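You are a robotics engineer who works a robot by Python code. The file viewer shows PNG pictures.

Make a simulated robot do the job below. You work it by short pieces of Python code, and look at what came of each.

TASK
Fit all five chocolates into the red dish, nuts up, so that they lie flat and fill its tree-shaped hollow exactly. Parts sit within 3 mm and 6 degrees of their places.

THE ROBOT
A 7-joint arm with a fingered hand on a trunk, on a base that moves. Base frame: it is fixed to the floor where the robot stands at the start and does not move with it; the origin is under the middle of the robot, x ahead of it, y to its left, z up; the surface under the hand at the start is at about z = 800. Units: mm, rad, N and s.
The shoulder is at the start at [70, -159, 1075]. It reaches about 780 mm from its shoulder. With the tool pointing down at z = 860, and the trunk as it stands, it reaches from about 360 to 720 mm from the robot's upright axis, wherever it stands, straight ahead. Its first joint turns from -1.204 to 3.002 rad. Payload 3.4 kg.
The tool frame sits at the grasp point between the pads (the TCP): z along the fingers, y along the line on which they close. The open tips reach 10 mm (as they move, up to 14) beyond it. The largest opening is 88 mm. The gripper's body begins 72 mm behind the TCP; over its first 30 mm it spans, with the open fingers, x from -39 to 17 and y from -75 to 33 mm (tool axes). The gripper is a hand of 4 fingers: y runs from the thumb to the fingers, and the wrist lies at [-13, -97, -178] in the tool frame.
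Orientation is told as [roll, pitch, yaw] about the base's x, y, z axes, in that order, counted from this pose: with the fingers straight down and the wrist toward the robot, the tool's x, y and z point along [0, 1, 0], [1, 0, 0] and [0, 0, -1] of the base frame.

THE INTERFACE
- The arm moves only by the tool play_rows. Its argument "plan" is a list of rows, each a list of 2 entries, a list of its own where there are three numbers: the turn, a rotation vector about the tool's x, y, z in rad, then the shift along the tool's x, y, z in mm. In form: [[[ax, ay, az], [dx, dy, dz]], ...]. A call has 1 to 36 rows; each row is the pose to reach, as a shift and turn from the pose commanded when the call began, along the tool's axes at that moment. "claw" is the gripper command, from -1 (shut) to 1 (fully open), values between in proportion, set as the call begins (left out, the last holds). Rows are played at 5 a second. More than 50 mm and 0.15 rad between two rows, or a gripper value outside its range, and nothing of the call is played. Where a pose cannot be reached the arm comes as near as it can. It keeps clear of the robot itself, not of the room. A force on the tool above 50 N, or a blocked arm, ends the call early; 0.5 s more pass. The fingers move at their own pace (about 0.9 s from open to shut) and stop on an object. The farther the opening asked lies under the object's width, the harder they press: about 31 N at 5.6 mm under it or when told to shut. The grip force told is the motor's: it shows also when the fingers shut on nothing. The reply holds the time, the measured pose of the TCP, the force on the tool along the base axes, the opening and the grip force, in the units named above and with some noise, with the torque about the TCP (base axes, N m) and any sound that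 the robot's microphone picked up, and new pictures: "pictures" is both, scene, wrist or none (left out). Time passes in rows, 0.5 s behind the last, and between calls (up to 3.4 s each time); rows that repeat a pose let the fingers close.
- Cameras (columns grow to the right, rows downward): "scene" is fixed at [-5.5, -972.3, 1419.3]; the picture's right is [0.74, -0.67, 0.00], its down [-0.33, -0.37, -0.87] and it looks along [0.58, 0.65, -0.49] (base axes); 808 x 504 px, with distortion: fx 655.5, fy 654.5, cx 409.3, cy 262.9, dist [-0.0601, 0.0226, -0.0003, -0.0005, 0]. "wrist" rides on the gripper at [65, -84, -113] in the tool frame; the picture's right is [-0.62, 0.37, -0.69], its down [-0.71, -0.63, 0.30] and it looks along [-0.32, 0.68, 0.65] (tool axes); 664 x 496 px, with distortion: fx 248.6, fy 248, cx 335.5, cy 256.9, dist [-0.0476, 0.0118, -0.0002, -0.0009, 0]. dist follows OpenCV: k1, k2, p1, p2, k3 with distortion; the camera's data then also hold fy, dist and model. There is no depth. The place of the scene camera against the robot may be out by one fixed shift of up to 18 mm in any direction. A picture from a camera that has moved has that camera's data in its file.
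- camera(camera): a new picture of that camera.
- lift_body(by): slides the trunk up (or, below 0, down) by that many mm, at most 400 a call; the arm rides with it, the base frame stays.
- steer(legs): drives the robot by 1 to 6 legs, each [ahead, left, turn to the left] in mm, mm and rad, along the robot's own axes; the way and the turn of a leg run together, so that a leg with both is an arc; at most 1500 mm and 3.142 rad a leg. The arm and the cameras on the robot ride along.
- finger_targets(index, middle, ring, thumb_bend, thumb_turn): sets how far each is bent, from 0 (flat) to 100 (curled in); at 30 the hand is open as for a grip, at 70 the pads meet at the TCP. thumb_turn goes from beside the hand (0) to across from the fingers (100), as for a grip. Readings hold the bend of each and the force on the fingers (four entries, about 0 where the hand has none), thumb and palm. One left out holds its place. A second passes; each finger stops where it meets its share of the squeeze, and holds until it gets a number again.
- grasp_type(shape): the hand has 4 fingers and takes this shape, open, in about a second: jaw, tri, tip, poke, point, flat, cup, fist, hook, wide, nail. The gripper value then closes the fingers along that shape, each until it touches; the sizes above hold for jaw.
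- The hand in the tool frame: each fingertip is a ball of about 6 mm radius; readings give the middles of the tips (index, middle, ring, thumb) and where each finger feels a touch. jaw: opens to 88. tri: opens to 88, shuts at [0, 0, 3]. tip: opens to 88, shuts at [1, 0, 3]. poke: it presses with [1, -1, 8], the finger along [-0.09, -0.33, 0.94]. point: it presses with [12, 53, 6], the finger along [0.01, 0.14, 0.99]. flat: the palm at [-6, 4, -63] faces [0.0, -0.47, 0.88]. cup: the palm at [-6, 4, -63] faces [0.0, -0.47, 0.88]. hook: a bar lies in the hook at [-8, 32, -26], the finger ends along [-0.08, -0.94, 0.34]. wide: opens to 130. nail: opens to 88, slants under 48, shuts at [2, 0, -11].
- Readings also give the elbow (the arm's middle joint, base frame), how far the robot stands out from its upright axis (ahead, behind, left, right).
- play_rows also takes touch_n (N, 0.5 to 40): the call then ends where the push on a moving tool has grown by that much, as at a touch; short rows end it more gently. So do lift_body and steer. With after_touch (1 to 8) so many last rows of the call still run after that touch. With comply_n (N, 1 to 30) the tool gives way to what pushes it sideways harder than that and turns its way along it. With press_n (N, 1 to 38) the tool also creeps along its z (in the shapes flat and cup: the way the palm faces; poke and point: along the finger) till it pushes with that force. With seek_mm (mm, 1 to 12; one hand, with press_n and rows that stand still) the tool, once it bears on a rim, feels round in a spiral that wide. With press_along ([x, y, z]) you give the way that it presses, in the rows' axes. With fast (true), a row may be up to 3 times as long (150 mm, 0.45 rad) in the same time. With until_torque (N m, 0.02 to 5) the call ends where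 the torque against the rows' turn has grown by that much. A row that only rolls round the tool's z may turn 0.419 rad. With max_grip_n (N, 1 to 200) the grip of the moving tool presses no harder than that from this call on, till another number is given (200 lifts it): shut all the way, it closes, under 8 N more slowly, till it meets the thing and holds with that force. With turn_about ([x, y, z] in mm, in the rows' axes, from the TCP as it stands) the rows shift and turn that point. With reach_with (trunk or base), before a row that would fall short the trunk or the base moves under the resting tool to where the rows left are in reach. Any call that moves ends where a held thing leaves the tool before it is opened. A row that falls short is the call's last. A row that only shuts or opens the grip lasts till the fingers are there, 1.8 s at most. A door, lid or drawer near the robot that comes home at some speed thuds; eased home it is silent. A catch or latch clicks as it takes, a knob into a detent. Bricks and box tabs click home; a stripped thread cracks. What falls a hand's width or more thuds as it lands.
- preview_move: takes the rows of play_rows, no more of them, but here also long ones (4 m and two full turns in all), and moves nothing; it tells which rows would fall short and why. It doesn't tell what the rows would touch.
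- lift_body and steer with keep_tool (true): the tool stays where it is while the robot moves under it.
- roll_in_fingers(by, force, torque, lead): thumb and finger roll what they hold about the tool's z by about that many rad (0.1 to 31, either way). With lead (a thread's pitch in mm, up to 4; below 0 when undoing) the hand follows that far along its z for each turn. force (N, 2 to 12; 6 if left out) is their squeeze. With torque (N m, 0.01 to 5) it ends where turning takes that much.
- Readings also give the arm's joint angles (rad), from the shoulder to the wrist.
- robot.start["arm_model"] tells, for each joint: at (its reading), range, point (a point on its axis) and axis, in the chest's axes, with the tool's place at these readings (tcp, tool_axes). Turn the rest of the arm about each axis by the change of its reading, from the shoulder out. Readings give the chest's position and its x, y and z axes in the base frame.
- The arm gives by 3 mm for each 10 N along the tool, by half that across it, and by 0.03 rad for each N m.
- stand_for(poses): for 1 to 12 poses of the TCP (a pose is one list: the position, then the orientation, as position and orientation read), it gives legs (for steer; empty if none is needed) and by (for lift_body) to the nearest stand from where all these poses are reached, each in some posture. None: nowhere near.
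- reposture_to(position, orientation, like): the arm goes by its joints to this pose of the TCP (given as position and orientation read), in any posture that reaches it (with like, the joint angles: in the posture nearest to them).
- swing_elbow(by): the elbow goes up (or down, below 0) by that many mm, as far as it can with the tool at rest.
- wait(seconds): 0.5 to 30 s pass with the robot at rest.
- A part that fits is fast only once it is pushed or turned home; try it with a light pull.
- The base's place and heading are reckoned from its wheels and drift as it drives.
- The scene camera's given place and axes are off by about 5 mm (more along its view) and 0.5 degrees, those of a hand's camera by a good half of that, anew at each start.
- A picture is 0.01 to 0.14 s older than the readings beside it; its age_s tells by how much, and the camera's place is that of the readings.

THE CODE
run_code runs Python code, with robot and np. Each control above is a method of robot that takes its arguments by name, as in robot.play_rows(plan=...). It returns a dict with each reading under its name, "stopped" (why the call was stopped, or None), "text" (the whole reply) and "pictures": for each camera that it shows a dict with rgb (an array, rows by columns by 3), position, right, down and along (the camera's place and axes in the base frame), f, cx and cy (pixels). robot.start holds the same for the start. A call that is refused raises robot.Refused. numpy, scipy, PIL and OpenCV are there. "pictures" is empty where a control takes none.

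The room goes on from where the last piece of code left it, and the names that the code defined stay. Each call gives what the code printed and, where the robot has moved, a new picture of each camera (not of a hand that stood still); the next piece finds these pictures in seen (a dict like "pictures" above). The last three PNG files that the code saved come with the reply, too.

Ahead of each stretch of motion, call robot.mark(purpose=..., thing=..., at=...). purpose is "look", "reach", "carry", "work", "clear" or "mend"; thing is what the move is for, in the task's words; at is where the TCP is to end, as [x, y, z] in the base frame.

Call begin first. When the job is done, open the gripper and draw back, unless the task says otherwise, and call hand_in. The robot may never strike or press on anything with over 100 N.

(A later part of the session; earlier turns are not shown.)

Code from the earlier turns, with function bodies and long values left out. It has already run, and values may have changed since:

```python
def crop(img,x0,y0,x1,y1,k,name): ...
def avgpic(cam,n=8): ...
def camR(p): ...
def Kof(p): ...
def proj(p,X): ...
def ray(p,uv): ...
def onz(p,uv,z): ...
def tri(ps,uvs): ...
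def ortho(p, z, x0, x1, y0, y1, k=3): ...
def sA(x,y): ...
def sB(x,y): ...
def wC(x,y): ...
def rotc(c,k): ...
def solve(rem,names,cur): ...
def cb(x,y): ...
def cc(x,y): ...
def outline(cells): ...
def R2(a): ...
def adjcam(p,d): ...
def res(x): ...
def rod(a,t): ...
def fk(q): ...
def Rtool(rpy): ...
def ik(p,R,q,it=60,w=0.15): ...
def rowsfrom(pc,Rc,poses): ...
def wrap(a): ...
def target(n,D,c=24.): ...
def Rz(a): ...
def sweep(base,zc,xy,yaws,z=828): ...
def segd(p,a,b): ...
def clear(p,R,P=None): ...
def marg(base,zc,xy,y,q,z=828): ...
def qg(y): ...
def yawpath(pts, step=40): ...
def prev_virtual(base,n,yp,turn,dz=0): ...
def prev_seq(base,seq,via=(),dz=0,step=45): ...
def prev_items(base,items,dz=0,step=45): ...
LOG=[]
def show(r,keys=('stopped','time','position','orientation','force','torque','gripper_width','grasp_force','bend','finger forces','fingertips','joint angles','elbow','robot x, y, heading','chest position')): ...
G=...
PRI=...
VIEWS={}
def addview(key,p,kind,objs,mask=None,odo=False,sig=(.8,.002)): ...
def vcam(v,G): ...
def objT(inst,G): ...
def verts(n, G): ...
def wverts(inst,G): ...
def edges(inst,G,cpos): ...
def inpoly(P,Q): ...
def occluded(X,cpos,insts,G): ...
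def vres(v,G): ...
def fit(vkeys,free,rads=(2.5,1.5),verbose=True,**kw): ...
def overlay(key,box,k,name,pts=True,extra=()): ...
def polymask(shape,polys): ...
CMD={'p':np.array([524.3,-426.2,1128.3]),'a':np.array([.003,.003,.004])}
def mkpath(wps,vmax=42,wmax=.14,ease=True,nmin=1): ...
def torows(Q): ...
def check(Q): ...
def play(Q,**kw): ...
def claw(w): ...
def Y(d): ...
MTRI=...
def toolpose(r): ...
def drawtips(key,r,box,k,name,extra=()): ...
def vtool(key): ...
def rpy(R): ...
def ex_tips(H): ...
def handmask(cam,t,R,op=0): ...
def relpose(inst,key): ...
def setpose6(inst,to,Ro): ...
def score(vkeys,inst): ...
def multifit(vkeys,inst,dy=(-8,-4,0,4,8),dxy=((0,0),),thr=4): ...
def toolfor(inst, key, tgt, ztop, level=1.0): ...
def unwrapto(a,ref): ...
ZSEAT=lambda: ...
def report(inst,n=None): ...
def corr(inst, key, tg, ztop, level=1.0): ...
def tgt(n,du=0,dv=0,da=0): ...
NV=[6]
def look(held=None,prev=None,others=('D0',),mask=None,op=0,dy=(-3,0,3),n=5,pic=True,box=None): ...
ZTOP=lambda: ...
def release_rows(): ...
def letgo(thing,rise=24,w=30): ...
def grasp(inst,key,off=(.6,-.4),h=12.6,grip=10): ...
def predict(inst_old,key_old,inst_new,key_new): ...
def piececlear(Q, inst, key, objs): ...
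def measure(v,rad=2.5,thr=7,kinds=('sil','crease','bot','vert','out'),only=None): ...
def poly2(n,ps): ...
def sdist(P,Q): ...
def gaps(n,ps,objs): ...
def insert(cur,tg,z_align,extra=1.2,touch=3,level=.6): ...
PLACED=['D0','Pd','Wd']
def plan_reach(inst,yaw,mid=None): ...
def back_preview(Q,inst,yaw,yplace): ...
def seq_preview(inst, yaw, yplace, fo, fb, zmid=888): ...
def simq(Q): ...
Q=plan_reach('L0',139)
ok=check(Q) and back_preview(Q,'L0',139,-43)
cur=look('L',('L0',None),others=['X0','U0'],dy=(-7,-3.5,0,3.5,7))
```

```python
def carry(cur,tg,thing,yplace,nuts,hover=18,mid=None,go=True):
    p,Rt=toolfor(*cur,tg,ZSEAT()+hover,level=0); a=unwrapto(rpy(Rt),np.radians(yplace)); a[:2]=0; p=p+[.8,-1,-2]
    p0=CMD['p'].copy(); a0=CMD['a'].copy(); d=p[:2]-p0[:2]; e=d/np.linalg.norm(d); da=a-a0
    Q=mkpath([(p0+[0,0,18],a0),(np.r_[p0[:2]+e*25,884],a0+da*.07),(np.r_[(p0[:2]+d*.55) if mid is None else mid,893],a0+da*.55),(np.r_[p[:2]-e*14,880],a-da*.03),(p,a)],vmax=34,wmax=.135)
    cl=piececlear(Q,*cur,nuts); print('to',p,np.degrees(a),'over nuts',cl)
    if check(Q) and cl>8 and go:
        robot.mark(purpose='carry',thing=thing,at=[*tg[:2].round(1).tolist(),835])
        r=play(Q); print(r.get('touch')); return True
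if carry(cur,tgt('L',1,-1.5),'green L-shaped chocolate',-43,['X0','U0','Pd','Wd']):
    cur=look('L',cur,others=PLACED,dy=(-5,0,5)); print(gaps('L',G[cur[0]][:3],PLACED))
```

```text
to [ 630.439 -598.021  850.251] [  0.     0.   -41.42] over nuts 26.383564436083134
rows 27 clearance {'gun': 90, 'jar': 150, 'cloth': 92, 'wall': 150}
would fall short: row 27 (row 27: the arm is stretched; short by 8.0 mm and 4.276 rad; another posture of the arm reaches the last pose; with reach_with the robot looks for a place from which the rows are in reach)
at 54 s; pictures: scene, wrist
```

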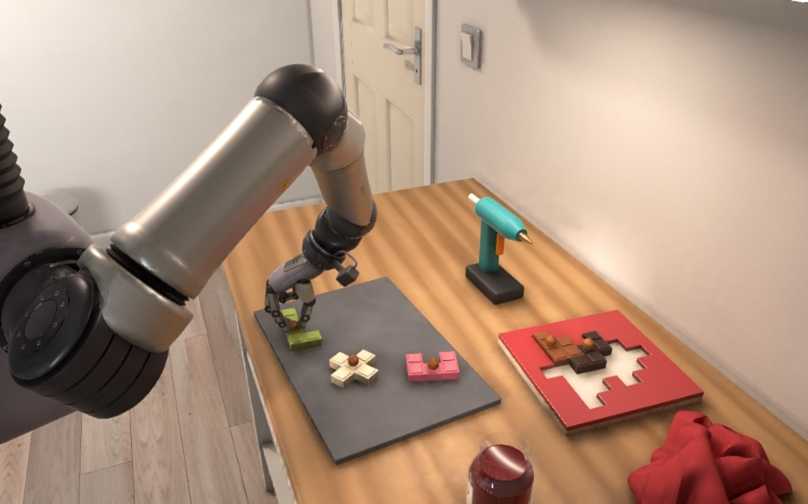

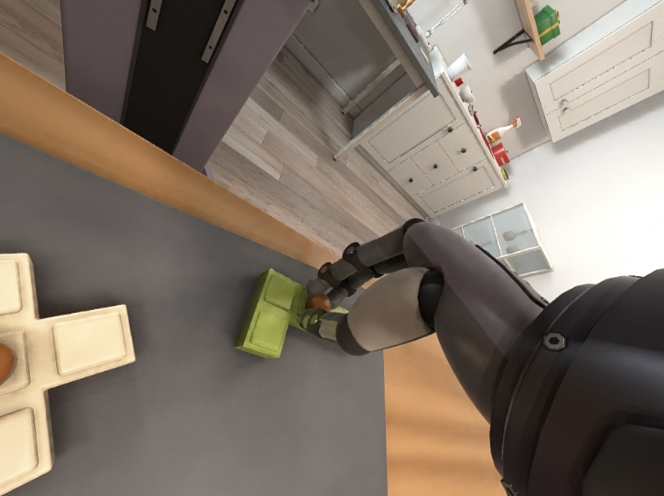

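```python
def torows(Q):
    rows=rowsfrom(CMD['p'],Rtool(CMD['a']),[(q[:3],Rtool(q[3:])) for q in Q]); prev=np.zeros(3)
    for row in rows:
        v=np.array(row[0]); n=np.linalg.norm(v)
        if n>1:
            alt=v*(1-2*np.pi/n)
            if np.linalg.norm(alt-prev)<np.linalg.norm(v-prev): v=alt
        row[0]=v.tolist(); prev=v
    return rows
if carry(cur,tgt('L',1,-1.5),'green L-shaped chocolate',-43,['X0','U0','Pd','Wd']):
    cur=look('L',cur,others=PLACED,dy=(-5,0,5)); print(gaps('L',G[cur[0]][:3],PLACED))
```

```text
to [ 630.439 -598.021  850.251] [  0.     0.   -41.42] over nuts 26.383564436083134
rows 27 clearance {'gun': 90, 'jar': 150, 'cloth': 92, 'wall': 150}
every row is in reach
stopped : None
time : 60.1
position : [629.4, -599.4, 851.6]
orientation : [0.0, -0.003, -0.726]
force : [0.3, 0.6, -0.7]
torque : [0.03, 0.01, -0.02]
gripper_width : 8.4
grasp_force : 10.3
bend : [69.0, 69.0, 100.0, 65.0, 100.0]
finger forces : [4.7, 4.1, 0.1, 0.1, 7.6, 0.0]
fingertips : [[6.6, 7.6, 3.1], [-8.0, 8.2, 2.2], [-20.6, -4.8, -55.0], [-0.6, -12.4, 2.2]]
joint angles : [2.005, -0.342, -0.728, 1.414, 0.96, -0.38, 0.017]
elbow : [334.0, -391.7, 1167.6]
robot x, y, heading : [10.6, -307.6, 0.006]
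chest position : [15.6, -309.4, 1071.8]
cmd [ 630.439 -598.021  850.251] [ 0.     0.    -0.723]
[[5.3, 4.3, 4.0], [-5.0, 5.3, 3.1], None, [-0.4, -7.3, 3.2]]
scores [69, 103, 103]
Lh18 off in dish axes (u,v) [2.3  0.56] angle deg 2.77 above seat 16.41 tilt deg [ 0.538 -0.449]
in tool [-0.744 -1.651 11.321] normal [-0.013  0.001 -1.   ] yaw -20.71
W18 tool [ 631.055 -598.362  851.555] [-0.001 -0.001 -0.725] v [ 1.185 -0.734  0.044  0.     0.001 -0.   ] med px [0.119, 0.081]
{'D0': -2.96, 'Pd': 3.21, 'Wd': 0.45}
at 60 s; pictures: scene, wrist, a.png, b.png
```

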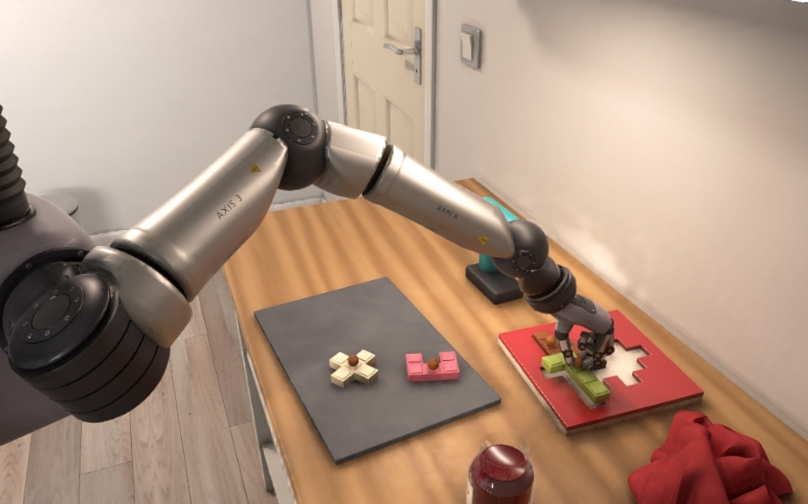

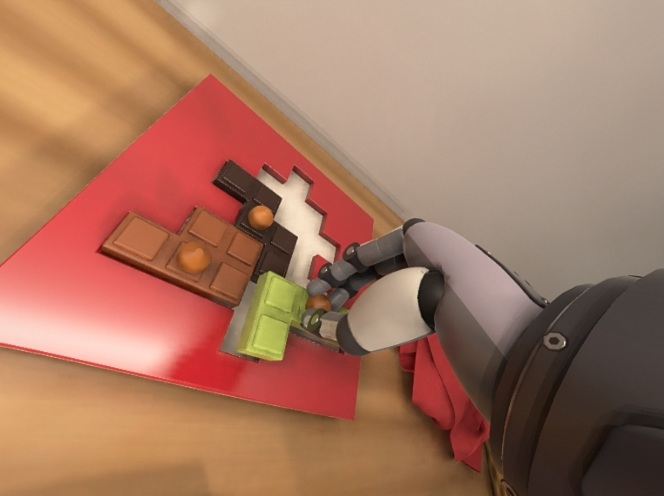

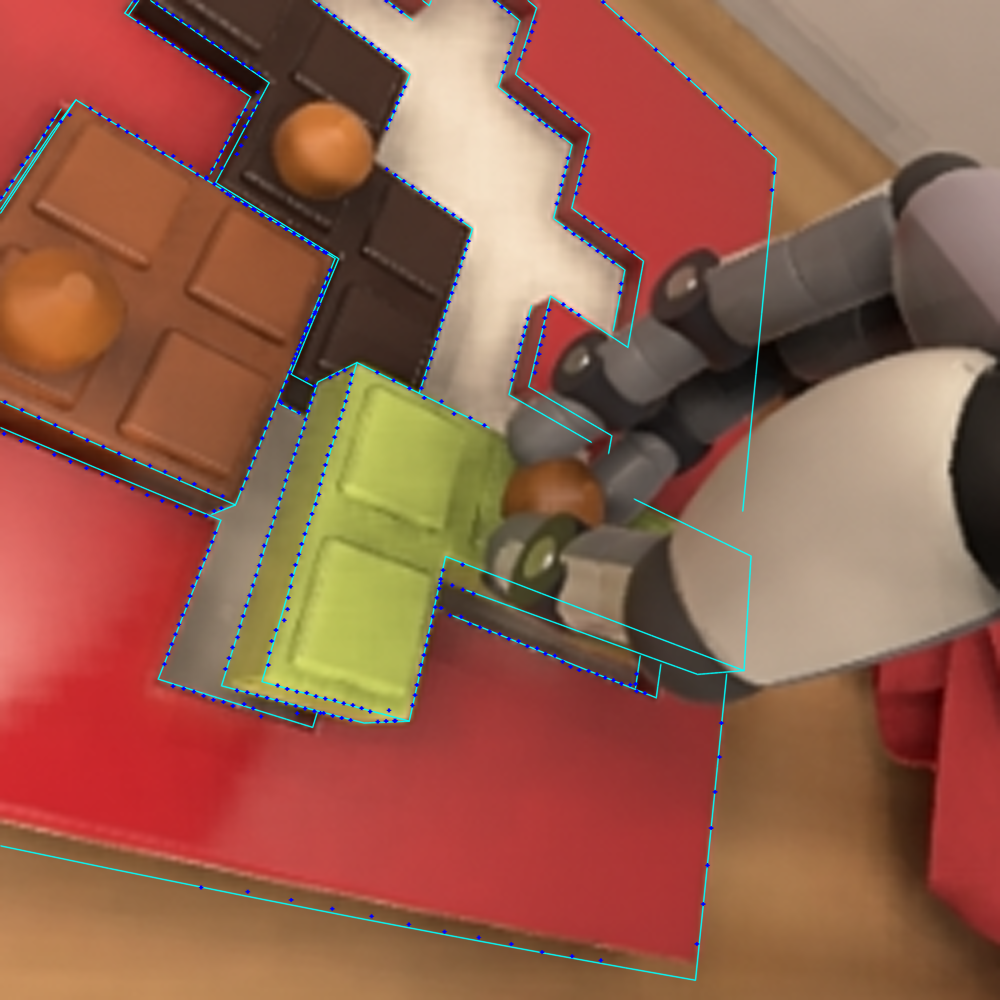

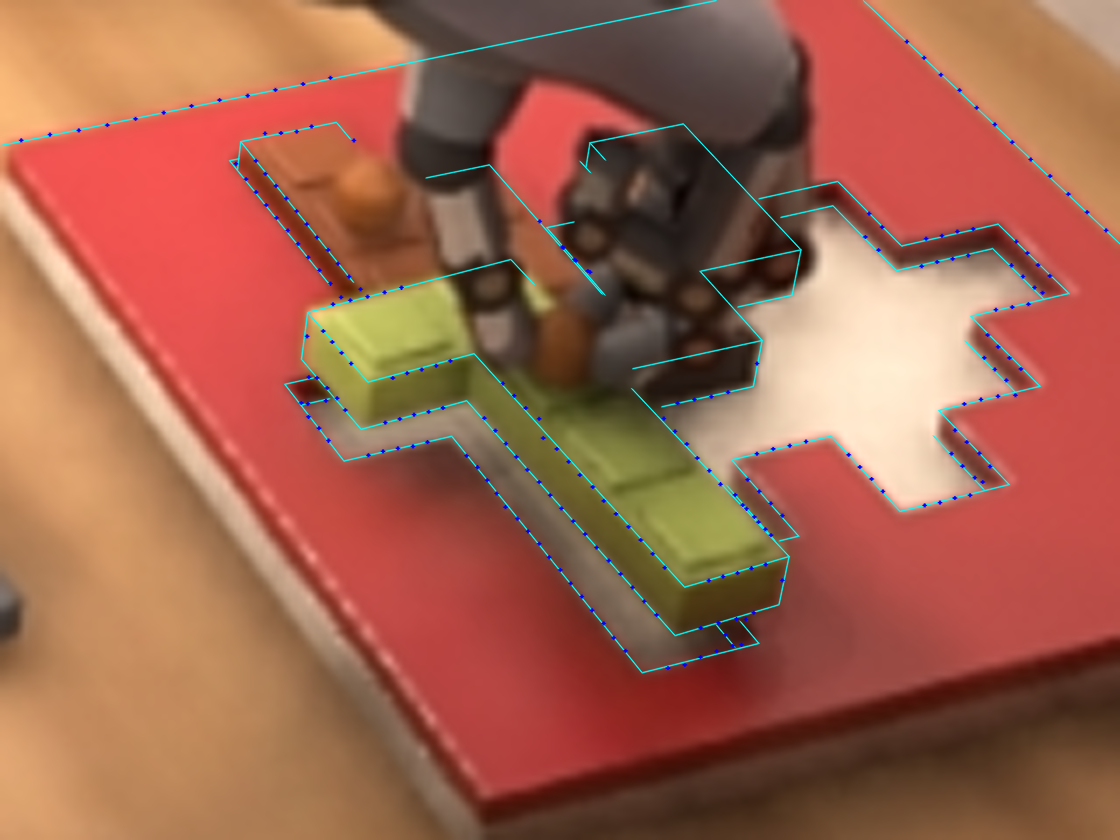

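```python
G['dbox'][2]=-32.9
fit(['W15','S15','W18','S18'],['vW15','vW18','Pd','Wd',cur[0]],rads=(1.4,1.2),verbose=False,thr=5); report('Pd'); report('Wd'); report(cur[0])
def bestpose(n,objs):
    from scipy.optimize import minimize
    def f(x):
        A=poly2(n,tgt(n,*x)); d=[]
        for k in objs:
            B=poly2(k[0],G[k][:3]); d+=list(-sdist(B,A) if k[0]=='D' else sdist(B,A))+list(sdist(A,B))
        d=np.array(d); return np.log(np.exp(-d*8).sum())/8
    x=minimize(f,np.zeros(3),method='Nelder-Mead',options=dict(initial_simplex=np.r_[np.zeros((1,3)),np.eye(3)*.3])).x; print('best',x,gaps(n,tgt(n,*x),objs)); return x
bx=bestpose('L',PLACED)
p,a=corr(*cur,tgt('L',bx[0]+.3,bx[1]-.7,bx[2]),ZSEAT()+8.6,level=.7); print(p-CMD['p'],np.degrees(a))
Q=np.array([np.r_[p+[0,0,z],a] for z in (6,3,0)]); r=play(Q,touch_n=3)
cur=look('L',cur,others=PLACED,dy=(0,)); print(gaps('L',G[cur[0]][:3],PLACED))
```

```text
Pd off in dish axes (u,v) [-0.319  0.651] angle deg -0.35 above seat -0.52 tilt deg [ 0.032 -0.045]
Wd off in dish axes (u,v) [-0.591 -0.299] angle deg -0.77 above seat -0.21 tilt deg [-0.065  0.005]
Lh18 off in dish axes (u,v) [2.343 0.624] angle deg 2.73 above seat 16.4 tilt deg [ 0.543 -0.408]
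best [ 0.    -0.296  0.116] {'D0': 0.7, 'Pd': 1.27, 'Wd': 0.59}
[-0.635  2.513 -7.805] [ -0.474  -0.037 -44.031]
stopped : None
time : 62.0
position : [629.3, -596.1, 844.8]
orientation : [-0.01, -0.003, -0.77]
force : [-0.4, 0.3, -0.7]
torque : [0.02, -0.07, 0.01]
gripper_width : 8.4
grasp_force : 9.8
bend : [69.0, 69.0, 100.0, 65.0, 100.0]
finger forces : [4.7, 4.1, 0.0, 0.0, 7.6, 0.1]
fingertips : [[6.6, 7.6, 3.1], [-8.0, 8.2, 2.2], [-20.6, -4.8, -55.0], [-0.6, -12.4, 2.2]]
joint angles : [1.986, -0.346, -0.707, 1.396, 0.82, -0.367, 0.192]
elbow : [338.6, -391.3, 1162.9]
robot x, y, heading : [10.6, -307.7, 0.006]
chest position : [14.0, -309.9, 1074.5]
cmd [ 629.804 -595.508  842.446] [-0.008 -0.001 -0.768]
scores [93]
Lh19 off in dish axes (u,v) [-0.392 -1.645] angle deg 0.07 above seat 8.74 tilt deg [0.287 0.065]
in tool [-0.746 -1.757 11.219] normal [-0.013  0.004 -1.   ] yaw -20.55
W19 tool [ 630.243 -595.091  843.767] [-0.01  -0.    -0.769] v [0.248 0.216 0.201 0.001 0.001 0.   ] med px [0.116, 0.096]
{'D0': -0.62, 'Pd': 0.9, 'Wd': 1.93}
at 62 s; pictures: scene, wrist, a.png, b.png
```

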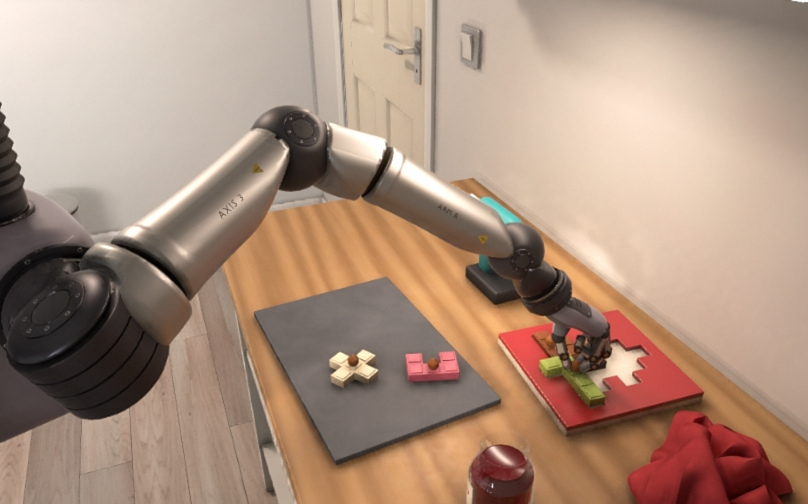

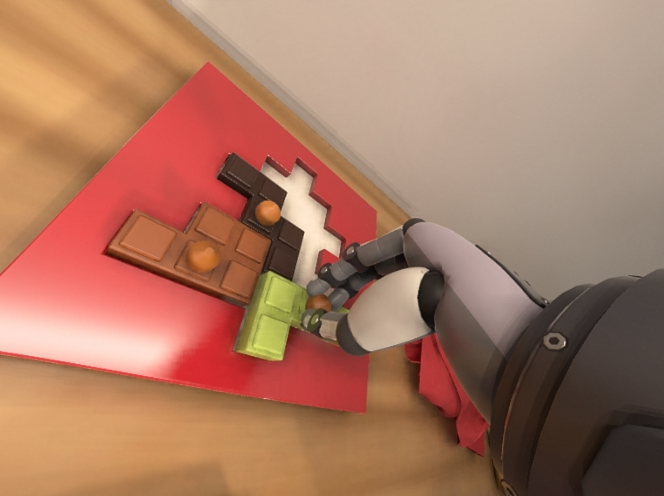

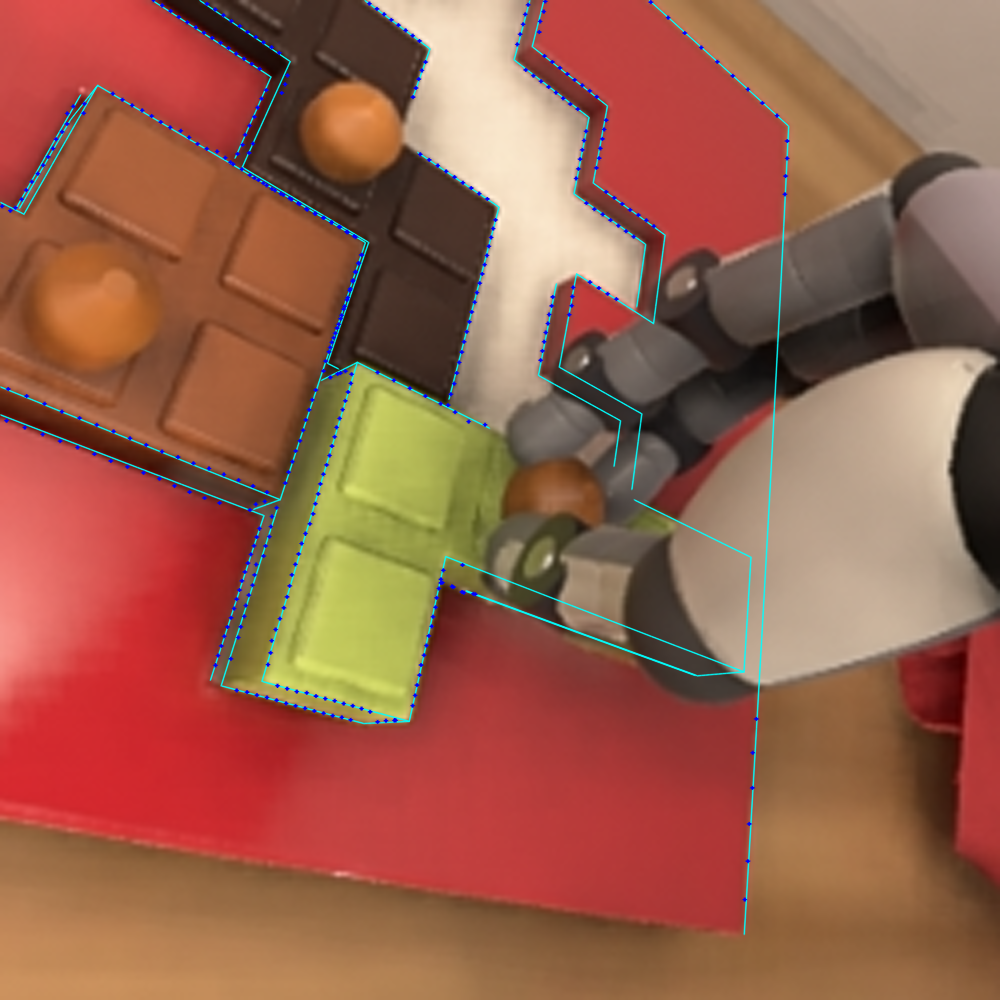

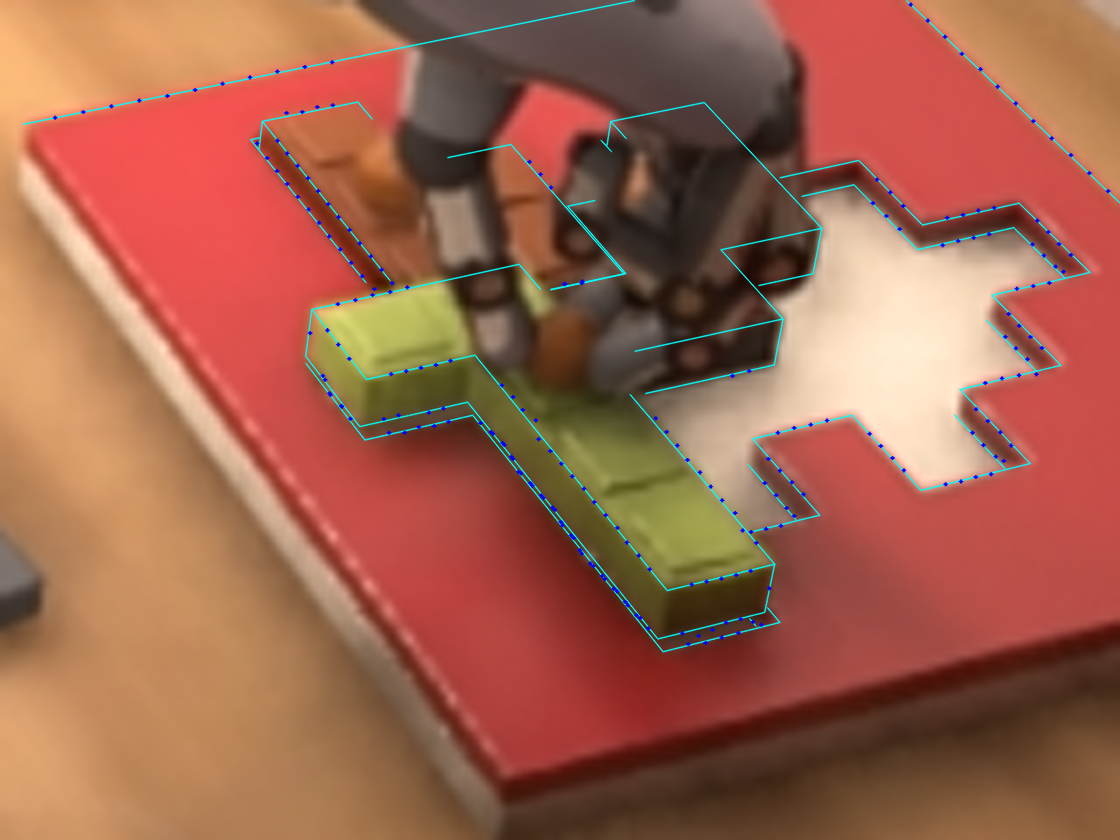

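```python
def insert(cur,tg,z_align,extra=.9,touch=3,level=.6):
    p1,a1=corr(*cur,tg,ZSEAT()+z_align,level); p2=p1-[0,0,z_align+extra]; n=int(np.ceil((z_align+extra)/2.5))
    Q=np.array([np.r_[p1+[0,0,.4],a1],np.r_[p1-[0,0,.6],a1]]+[np.r_[p1+(p2-p1)*(i+1)/n,a1] for i in range(n)]); 
    r=robot.play_rows(plan=torows(Q),touch_n=touch); CMD['a']=a1.copy()
    if r['stopped'] is None: CMD['p']=p2
    else: CMD['p']=np.r_[p2[:2],r['position'][2]-1.5]
    show(r); print(r.get('touch'),'cmd',CMD['p']); return r
r=insert(cur,tgt('L',0,-.25,.1),8.2)
cur=look('L',cur,others=PLACED,dy=(0,)); print(gaps('L',G[cur[0]][:3],PLACED))
```

```text
stopped : None
time : 63.6
position : [631.1, -595.4, 834.3]
orientation : [-0.01, -0.003, -0.77]
force : [-0.5, 0.8, 0.7]
torque : [-0.01, -0.03, 0.0]
gripper_width : 8.5
grasp_force : 9.8
bend : [69.0, 69.0, 100.0, 65.0, 100.0]
finger forces : [4.8, 4.3, 0.0, 0.1, 8.0, 0.0]
fingertips : [[6.6, 7.6, 3.1], [-8.0, 8.2, 2.2], [-20.6, -4.8, -55.0], [-0.6, -12.4, 2.2]]
joint angles : [1.977, -0.323, -0.681, 1.381, 0.763, -0.342, 0.237]
elbow : [339.7, -392.8, 1161.1]
robot x, y, heading : [10.6, -307.6, 0.006]
chest position : [14.3, -310.5, 1074.9]
[[5.3, 4.4, 4.0], [-5.9, 5.4, 2.8], None, [-0.4, -7.7, 3.1]] cmd [ 630.918 -596.391  832.812]
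scores [79]
Lh20 off in dish axes (u,v) [-0.266 -0.037] angle deg -0.0 above seat -0.13 tilt deg [ 0.115 -0.496]
in tool [-0.856 -1.766 10.969] normal [-0.018 -0.004 -1.   ] yaw -20.42
W20 tool [ 631.748 -595.764  834.647] [-0.011 -0.001 -0.768] v [ 1.664 -1.331 -0.05   0.     0.     0.   ] med px [0.143, 0.076]
{'D0': 0.8, 'Pd': 1.03, 'Wd': 0.3}
at 64 s; pictures: scene, wrist, a.png, b.png
```

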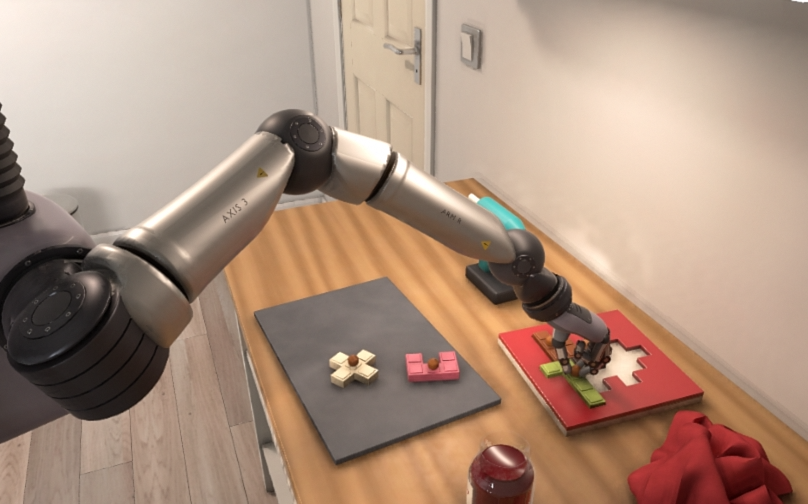

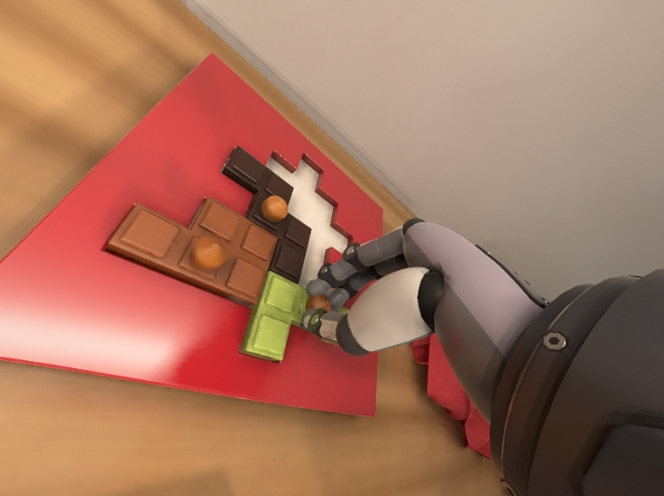

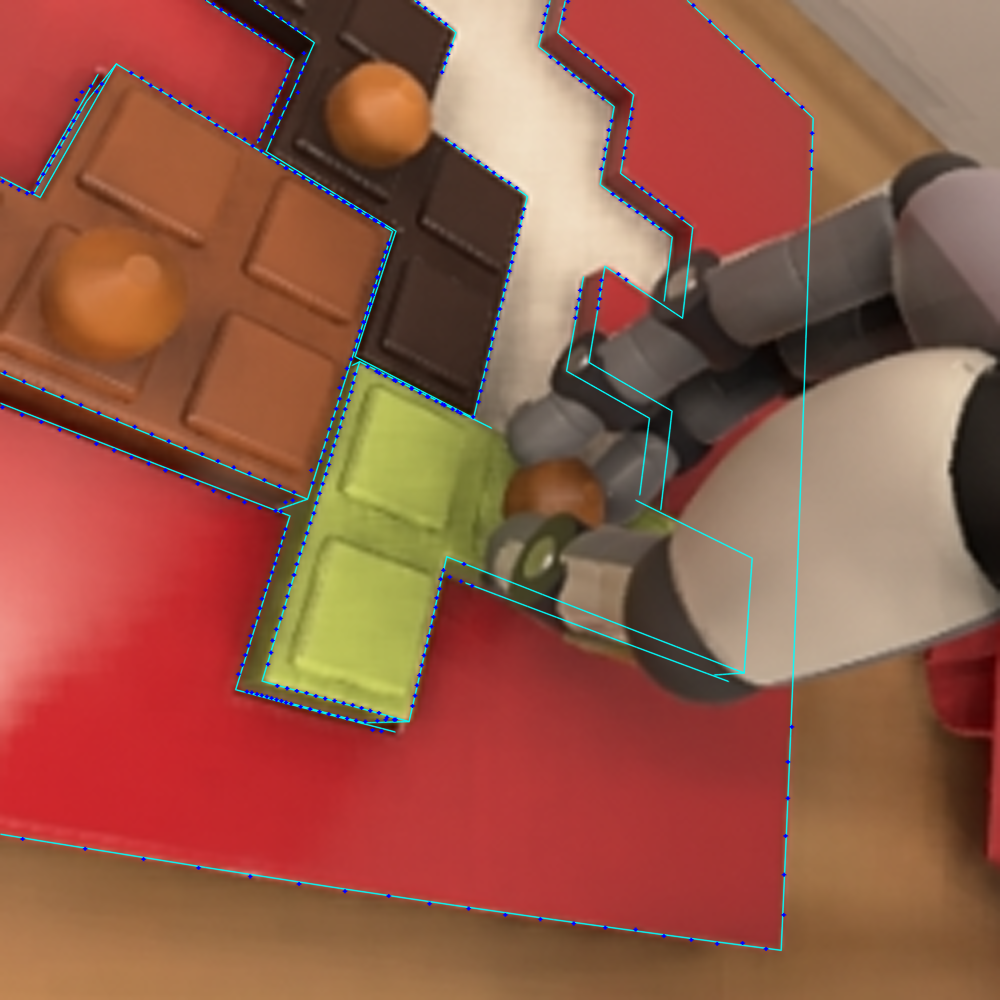

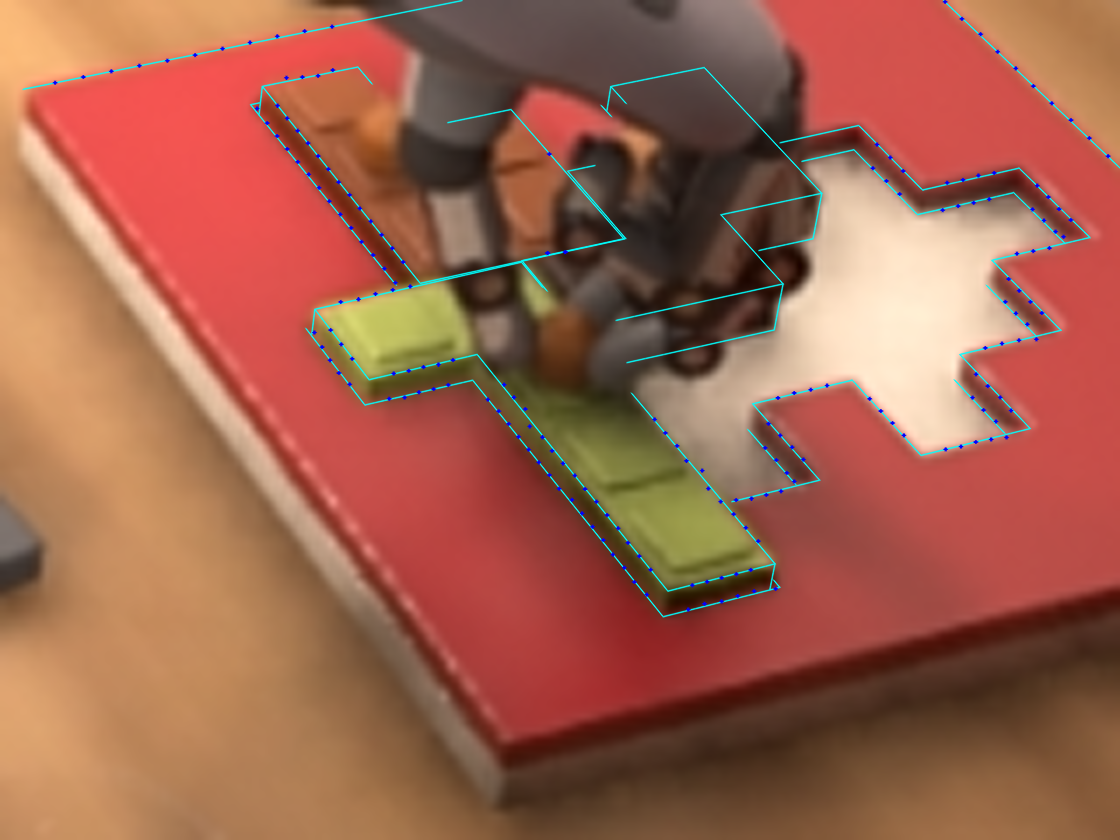

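```python
def settle(n):
    G[n+'d']=np.r_[G[cur[0]][:3],ZSEAT()-.3,0,0]; PRI[n+'d']=(G[n+'d'].copy(),[5,5,.1,.5,.002,.002]); PLACED.append(n+'d')
    look(None,others=PLACED,mask=MTRI,op=12,pic=False); k=str(NV[0])
    fit(['W'+k,'S'+k],['vW'+k]+PLACED[1:],rads=(1.5,1.2),verbose=False,thr=5)
    for o in PLACED[1:]: report(o)
    overlay('S'+k,(520,300,680,420),7,'c.png')
r=letgo('green L-shaped chocolate'); settle('L')
Q=plan_reach('U0',132,mid=np.array([560,-505.])); ok=check(Q) and back_preview(Q,'U0',132,-35)
if ok:
    robot.mark(purpose='reach',thing='pink U-shaped chocolate',at=[*G['U0'][:2].round(1).tolist(),836])
    r=play(Q)
    cur=look(None,others=['U0','X0'],mask=MTRI,op=12,box=(100,150,430,496))
```

```text
stopped : None
time : 66.2
position : [629.4, -597.3, 856.9]
orientation : [-0.01, -0.003, -0.77]
force : [0.1, -0.2, -0.1]
torque : [0.0, 0.03, 0.01]
gripper_width : 30.5
grasp_force : 0.2
bend : [56.0, 57.0, 95.0, 56.0, 100.0]
finger forces : [0.0, 0.0, 0.0, 0.0, 0.0, 0.0]
fingertips : [[8.1, 21.2, 3.7], [-7.5, 21.3, 2.9], [-20.6, -5.9, -47.6], [0.0, -21.3, 2.3]]
joint angles : [2.03, -0.332, -0.684, 1.403, 0.749, -0.379, 0.23]
elbow : [334.1, -392.0, 1176.3]
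robot x, y, heading : [10.6, -307.6, 0.006]
chest position : [14.3, -310.5, 1074.8]
cmd [ 630.918 -596.391  856.812] [-0.01  -0.003 -0.768]
W21 tool [ 630.47  -595.994  857.376] [-0.01   0.001 -0.769] v [ 1.046  0.276  0.054  0.001  0.001 -0.002] med px [0.146, 0.097]
Pd off in dish axes (u,v) [-0.287  1.107] angle deg -0.36 above seat -1.0 tilt deg [-0.001  0.002]
Wd off in dish axes (u,v) [-0.765 -0.483] angle deg -0.87 above seat 0.05 tilt deg [-0.04  -0.038]
Ld off in dish axes (u,v) [-0.228  0.006] angle deg -0.12 above seat -0.22 tilt deg [ 0.01  -0.028]
rows 24 clearance {'gun': 92, 'jar': 97, 'cloth': 101, 'wall': 153}
every row is in reach
back: every row is in reach
stopped : None
time : 71.5
position : [493.0, -454.5, 852.9]
orientation : [0.0, 0.0, 2.301]
force : [0.0, -0.3, -0.6]
torque : [0.02, -0.01, -0.01]
gripper_width : 30.5
grasp_force : 0.1
bend : [56.0, 57.0, 95.0, 56.0, 100.0]
finger forces : [0.0, 0.1, 0.1, 0.1, 0.0, 0.0]
fingertips : [[8.1, 21.2, 3.7], [-7.5, 21.3, 2.9], [-20.6, -5.9, -47.6], [0.0, -21.3, 2.3]]
joint angles : [2.035, 0.543, 0.588, 1.321, -0.297, -1.335, -2.145]
elbow : [319.1, -597.1, 1164.6]
robot x, y, heading : [10.6, -307.6, 0.006]
chest position : [14.2, -310.9, 1074.8]
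cmd [ 494.593 -454.444  852.   ] [0.    0.    2.304]
W22 tool [ 493.386 -452.023  853.242] [-0.003  0.001  2.302] v [-0.323  1.351  0.64   0.001  0.    -0.001] med px [0.114, 0.11]
at 72 s; pictures: scene, wrist, c.png, a.png, b.png
```

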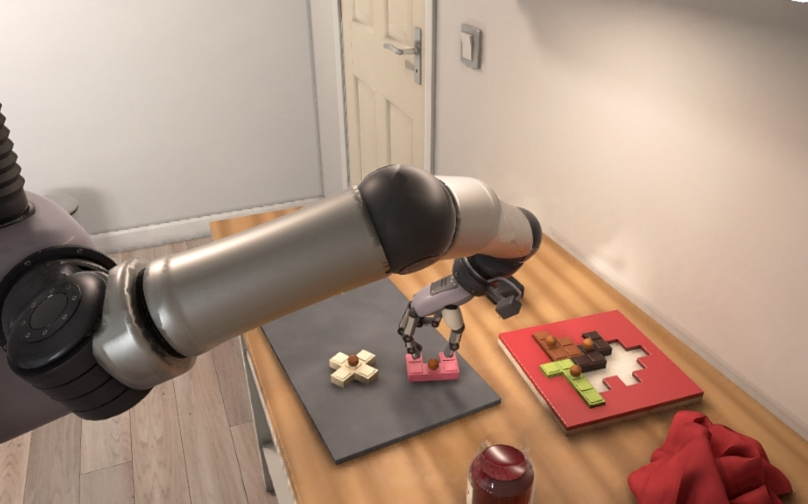

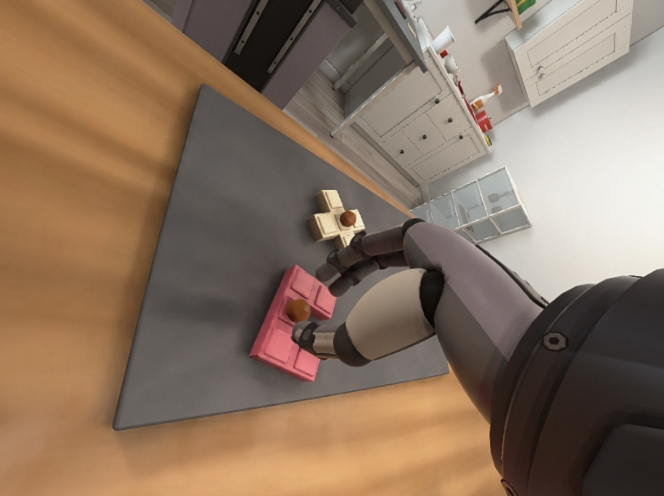

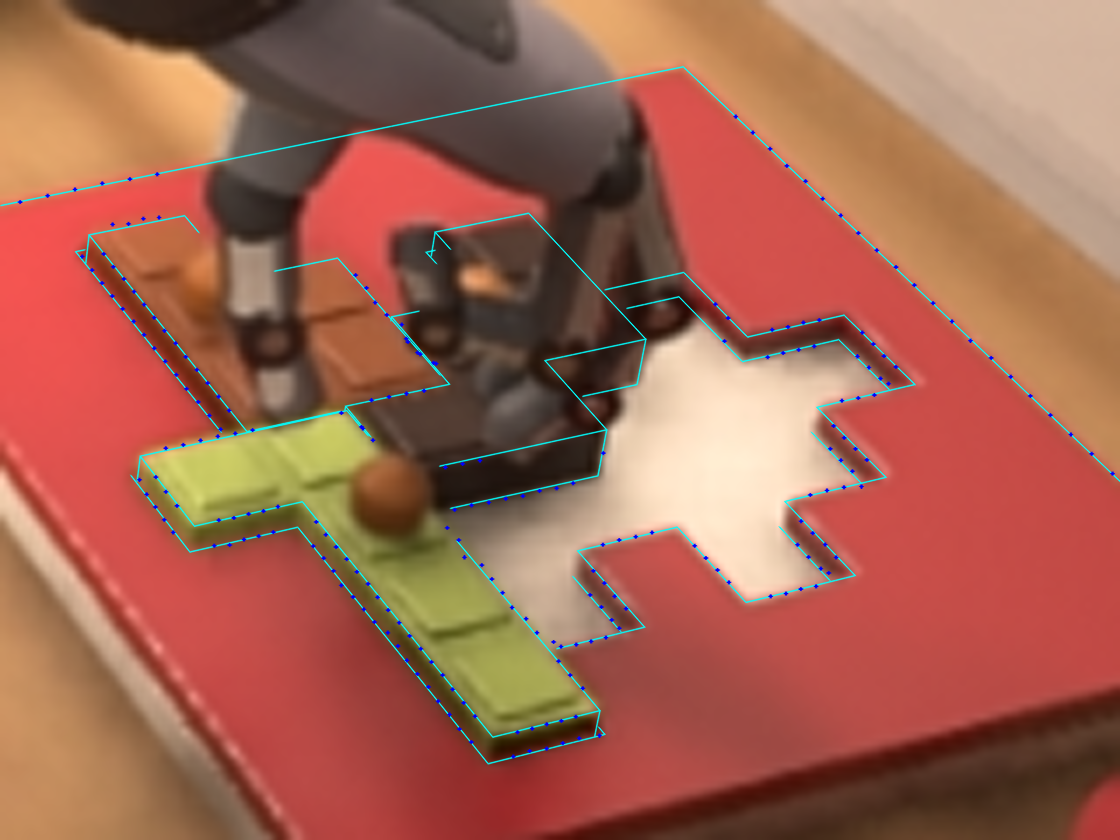

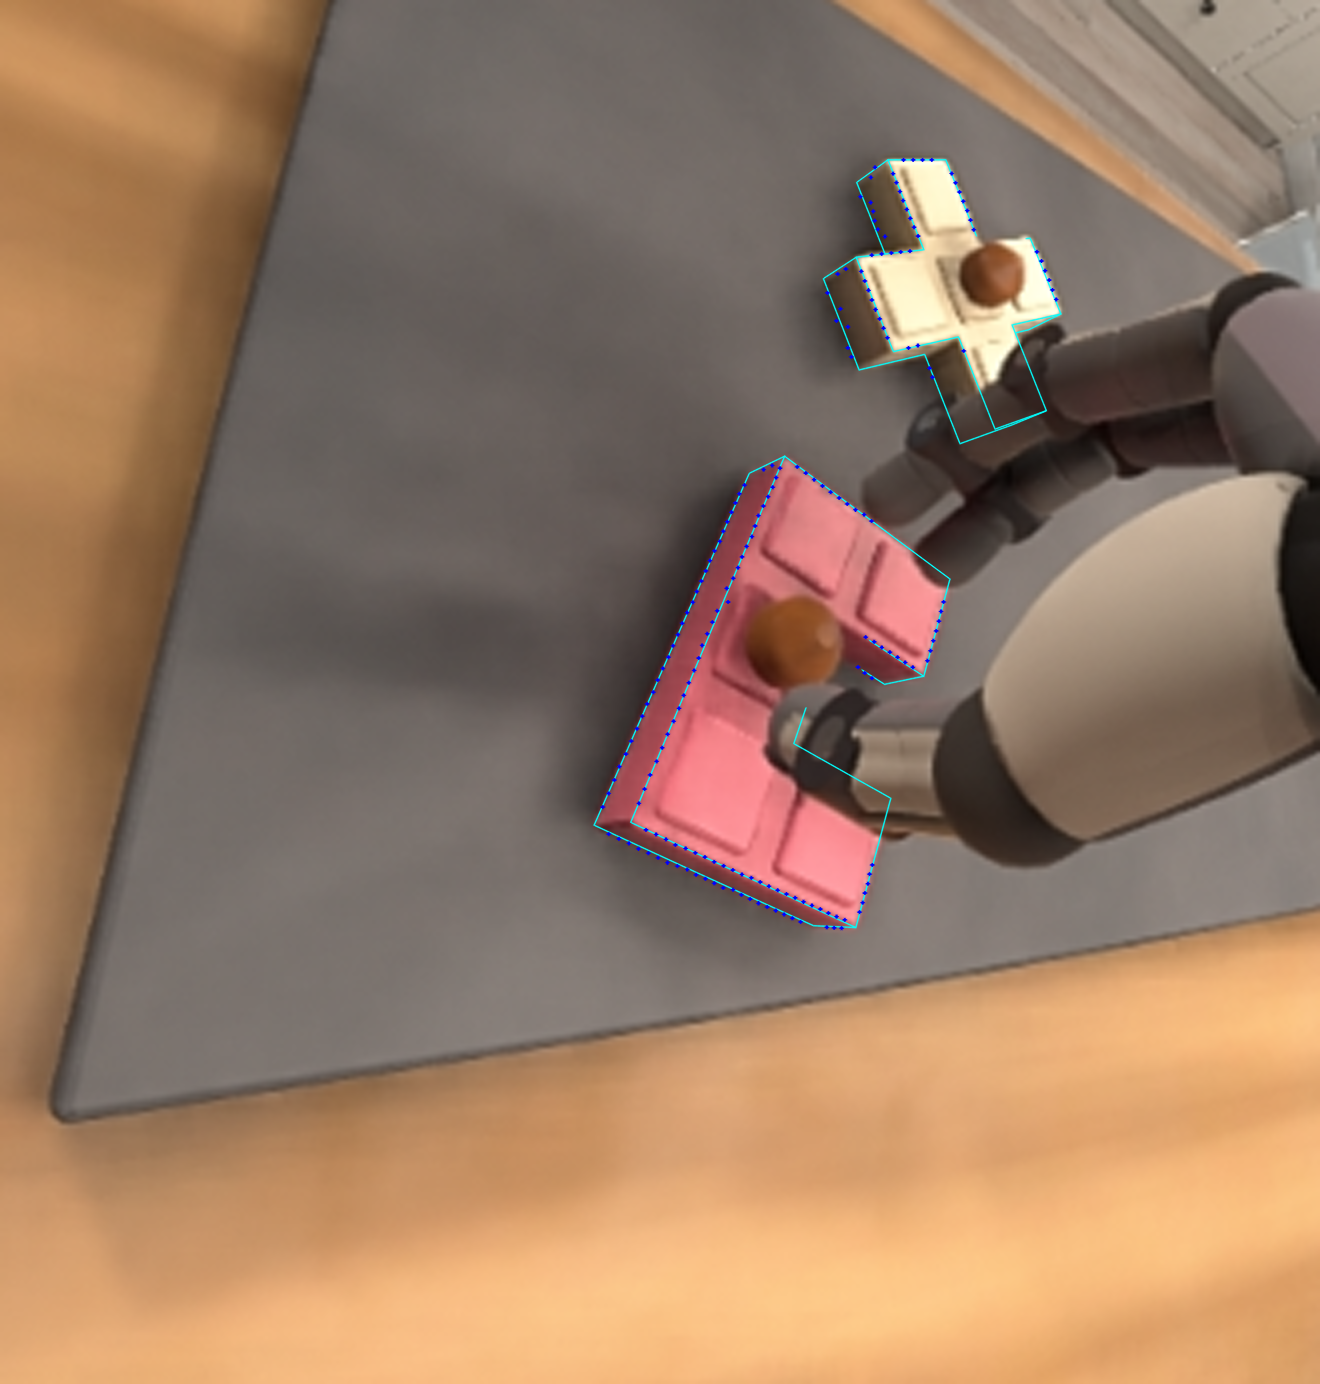

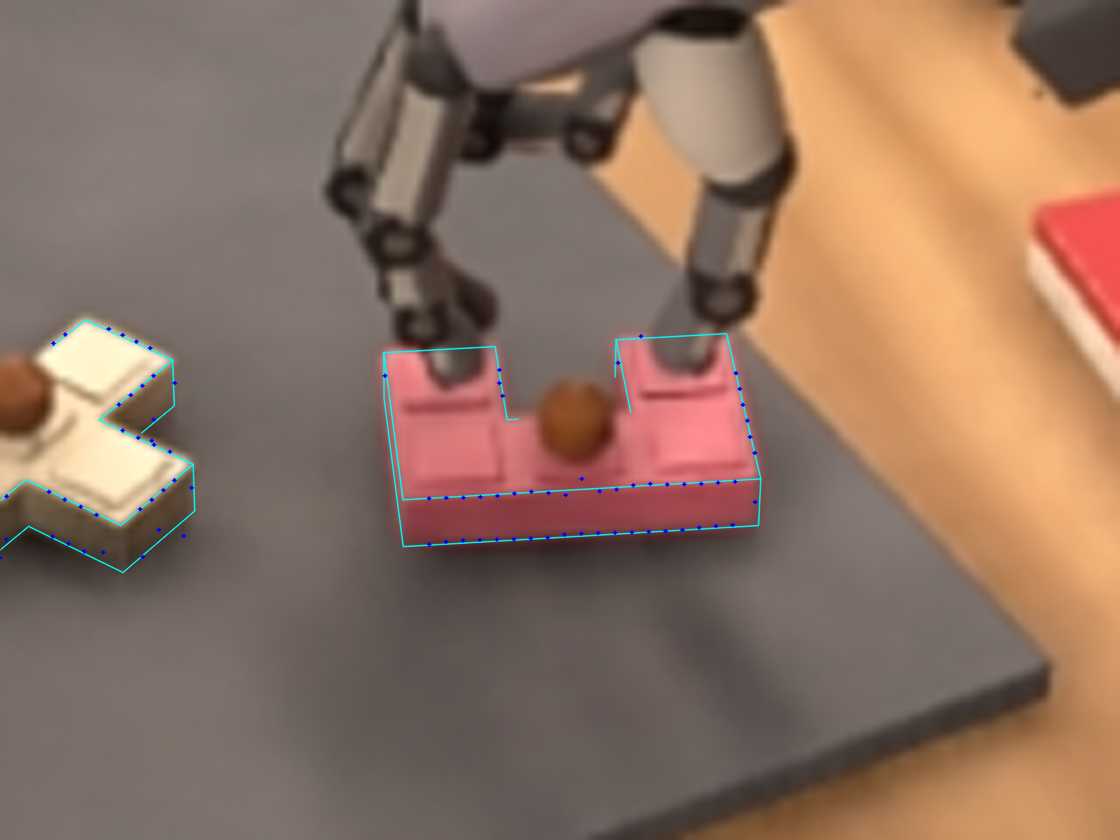

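```python
t,R=vtool(cur[1]); print('nut in tool now',R.T@(np.r_[G['U0'][:2],ZTOP()]-t))
r=grasp('U0',cur[1],off=(1.2,-1.5),h=13.2)
cur=look('U',('U0',None),others=['X0'],dy=(-7,-3.5,0,3.5,7))
print(G[cur[0]]-np.r_[G['U0'],ZTOP(),0,0])
addview('S22d',VIEWS['S22']['p'],'scene',PLACED[:])
for o in PLACED[1:]: G[o][3:]=[ZSEAT()-.3,0,0]; PRI[o]=(G[o].copy(),[5,5,.1,.1,.001,.001])
fit(['S22d','W21'],['vW21']+PLACED[1:],rads=(1.5,1.2),verbose=False,thr=5)
for o in PLACED[1:]: report(o)
bx=bestpose('U',PLACED); overlay('S22d',(520,300,680,420),7,'c.png')
```

```text
nut in tool now [ 0.804 -2.578 29.586]
move [  1.098  -0.503 -16.383]
stopped : None
time : 72.8
position : [496.2, -455.0, 838.1]
orientation : [-0.002, 0.003, 2.297]
force : [-0.6, -0.1, 0.2]
torque : [0.03, -0.01, 0.01]
gripper_width : 30.5
grasp_force : 0.0
bend : [56.0, 57.0, 95.0, 56.0, 100.0]
finger forces : [0.1, 0.0, 0.0, 0.0, 0.1, 0.1]
fingertips : [[8.1, 21.2, 3.7], [-7.5, 21.3, 2.9], [-20.6, -5.9, -47.6], [0.0, -21.3, 2.3]]
joint angles : [1.993, 0.532, 0.588, 1.299, -0.298, -1.314, -2.162]
elbow : [318.9, -596.8, 1152.6]
robot x, y, heading : [10.6, -307.6, 0.006]
chest position : [14.3, -310.9, 1074.8]
cmd [ 495.691 -454.948  835.617] [0.    0.    2.304]
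stopped : None
time : 75.1
position : [496.2, -455.0, 838.2]
orientation : [-0.001, 0.002, 2.301]
force : [0.1, 0.0, 0.7]
torque : [0.03, 0.0, -0.02]
gripper_width : 4.9
grasp_force : 8.9
bend : [68.0, 70.0, 100.0, 65.0, 100.0]
finger forces : [5.1, 3.3, 0.0, 0.0, 8.2, 0.1]
fingertips : [[8.3, 6.1, 3.5], [-8.1, 6.1, 2.7], [-21.8, -6.1, -53.2], [0.2, -12.8, 2.0]]
joint angles : [1.993, 0.532, 0.588, 1.299, -0.298, -1.316, -2.162]
elbow : [318.9, -596.8, 1152.6]
robot x, y, heading : [10.6, -307.7, 0.006]
chest position : [14.3, -311.0, 1074.8]
cmd [ 495.691 -454.948  835.617] [0.    0.    2.304]
[[5.3, 4.1, 4.5], [-4.3, 2.5, 6.3], None, [0.0, -9.2, 3.5]]
scores [39, 66, 62, 59, 60]
Uh23 off in dish axes (u,v) [ -75.27  -226.812] angle deg 169.93 above seat -0.22 tilt deg [-0.252 -0.061]
in tool [ 1.349 -2.825 13.604] normal [-0.001  0.002 -1.   ] yaw -104.5
W23 tool [ 494.994 -451.894  837.196] [0.001 0.002 2.301] v [-0.011  0.477 -0.84  -0.002 -0.001  0.   ] med px [0.136, 0.094]
[ 1.291 -0.488  0.049 -0.056 -0.004 -0.001]
Pd off in dish axes (u,v) [-0.337  0.889] angle deg -0.31 above seat -0.38 tilt deg [0.015 0.007]
Wd off in dish axes (u,v) [-0.613 -0.142] angle deg -0.89 above seat -0.26 tilt deg [-0.015 -0.003]
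Ld off in dish axes (u,v) [-0.193  0.038] angle deg -0.09 above seat -0.28 tilt deg [ 0.005 -0.007]
best [-0.224  0.077 -0.175] {'D0': 1.03, 'Pd': 24.88, 'Wd': 1.29, 'Ld': 1.03}
at 75 s; pictures: scene, wrist, a.png, b.png, c.png
```

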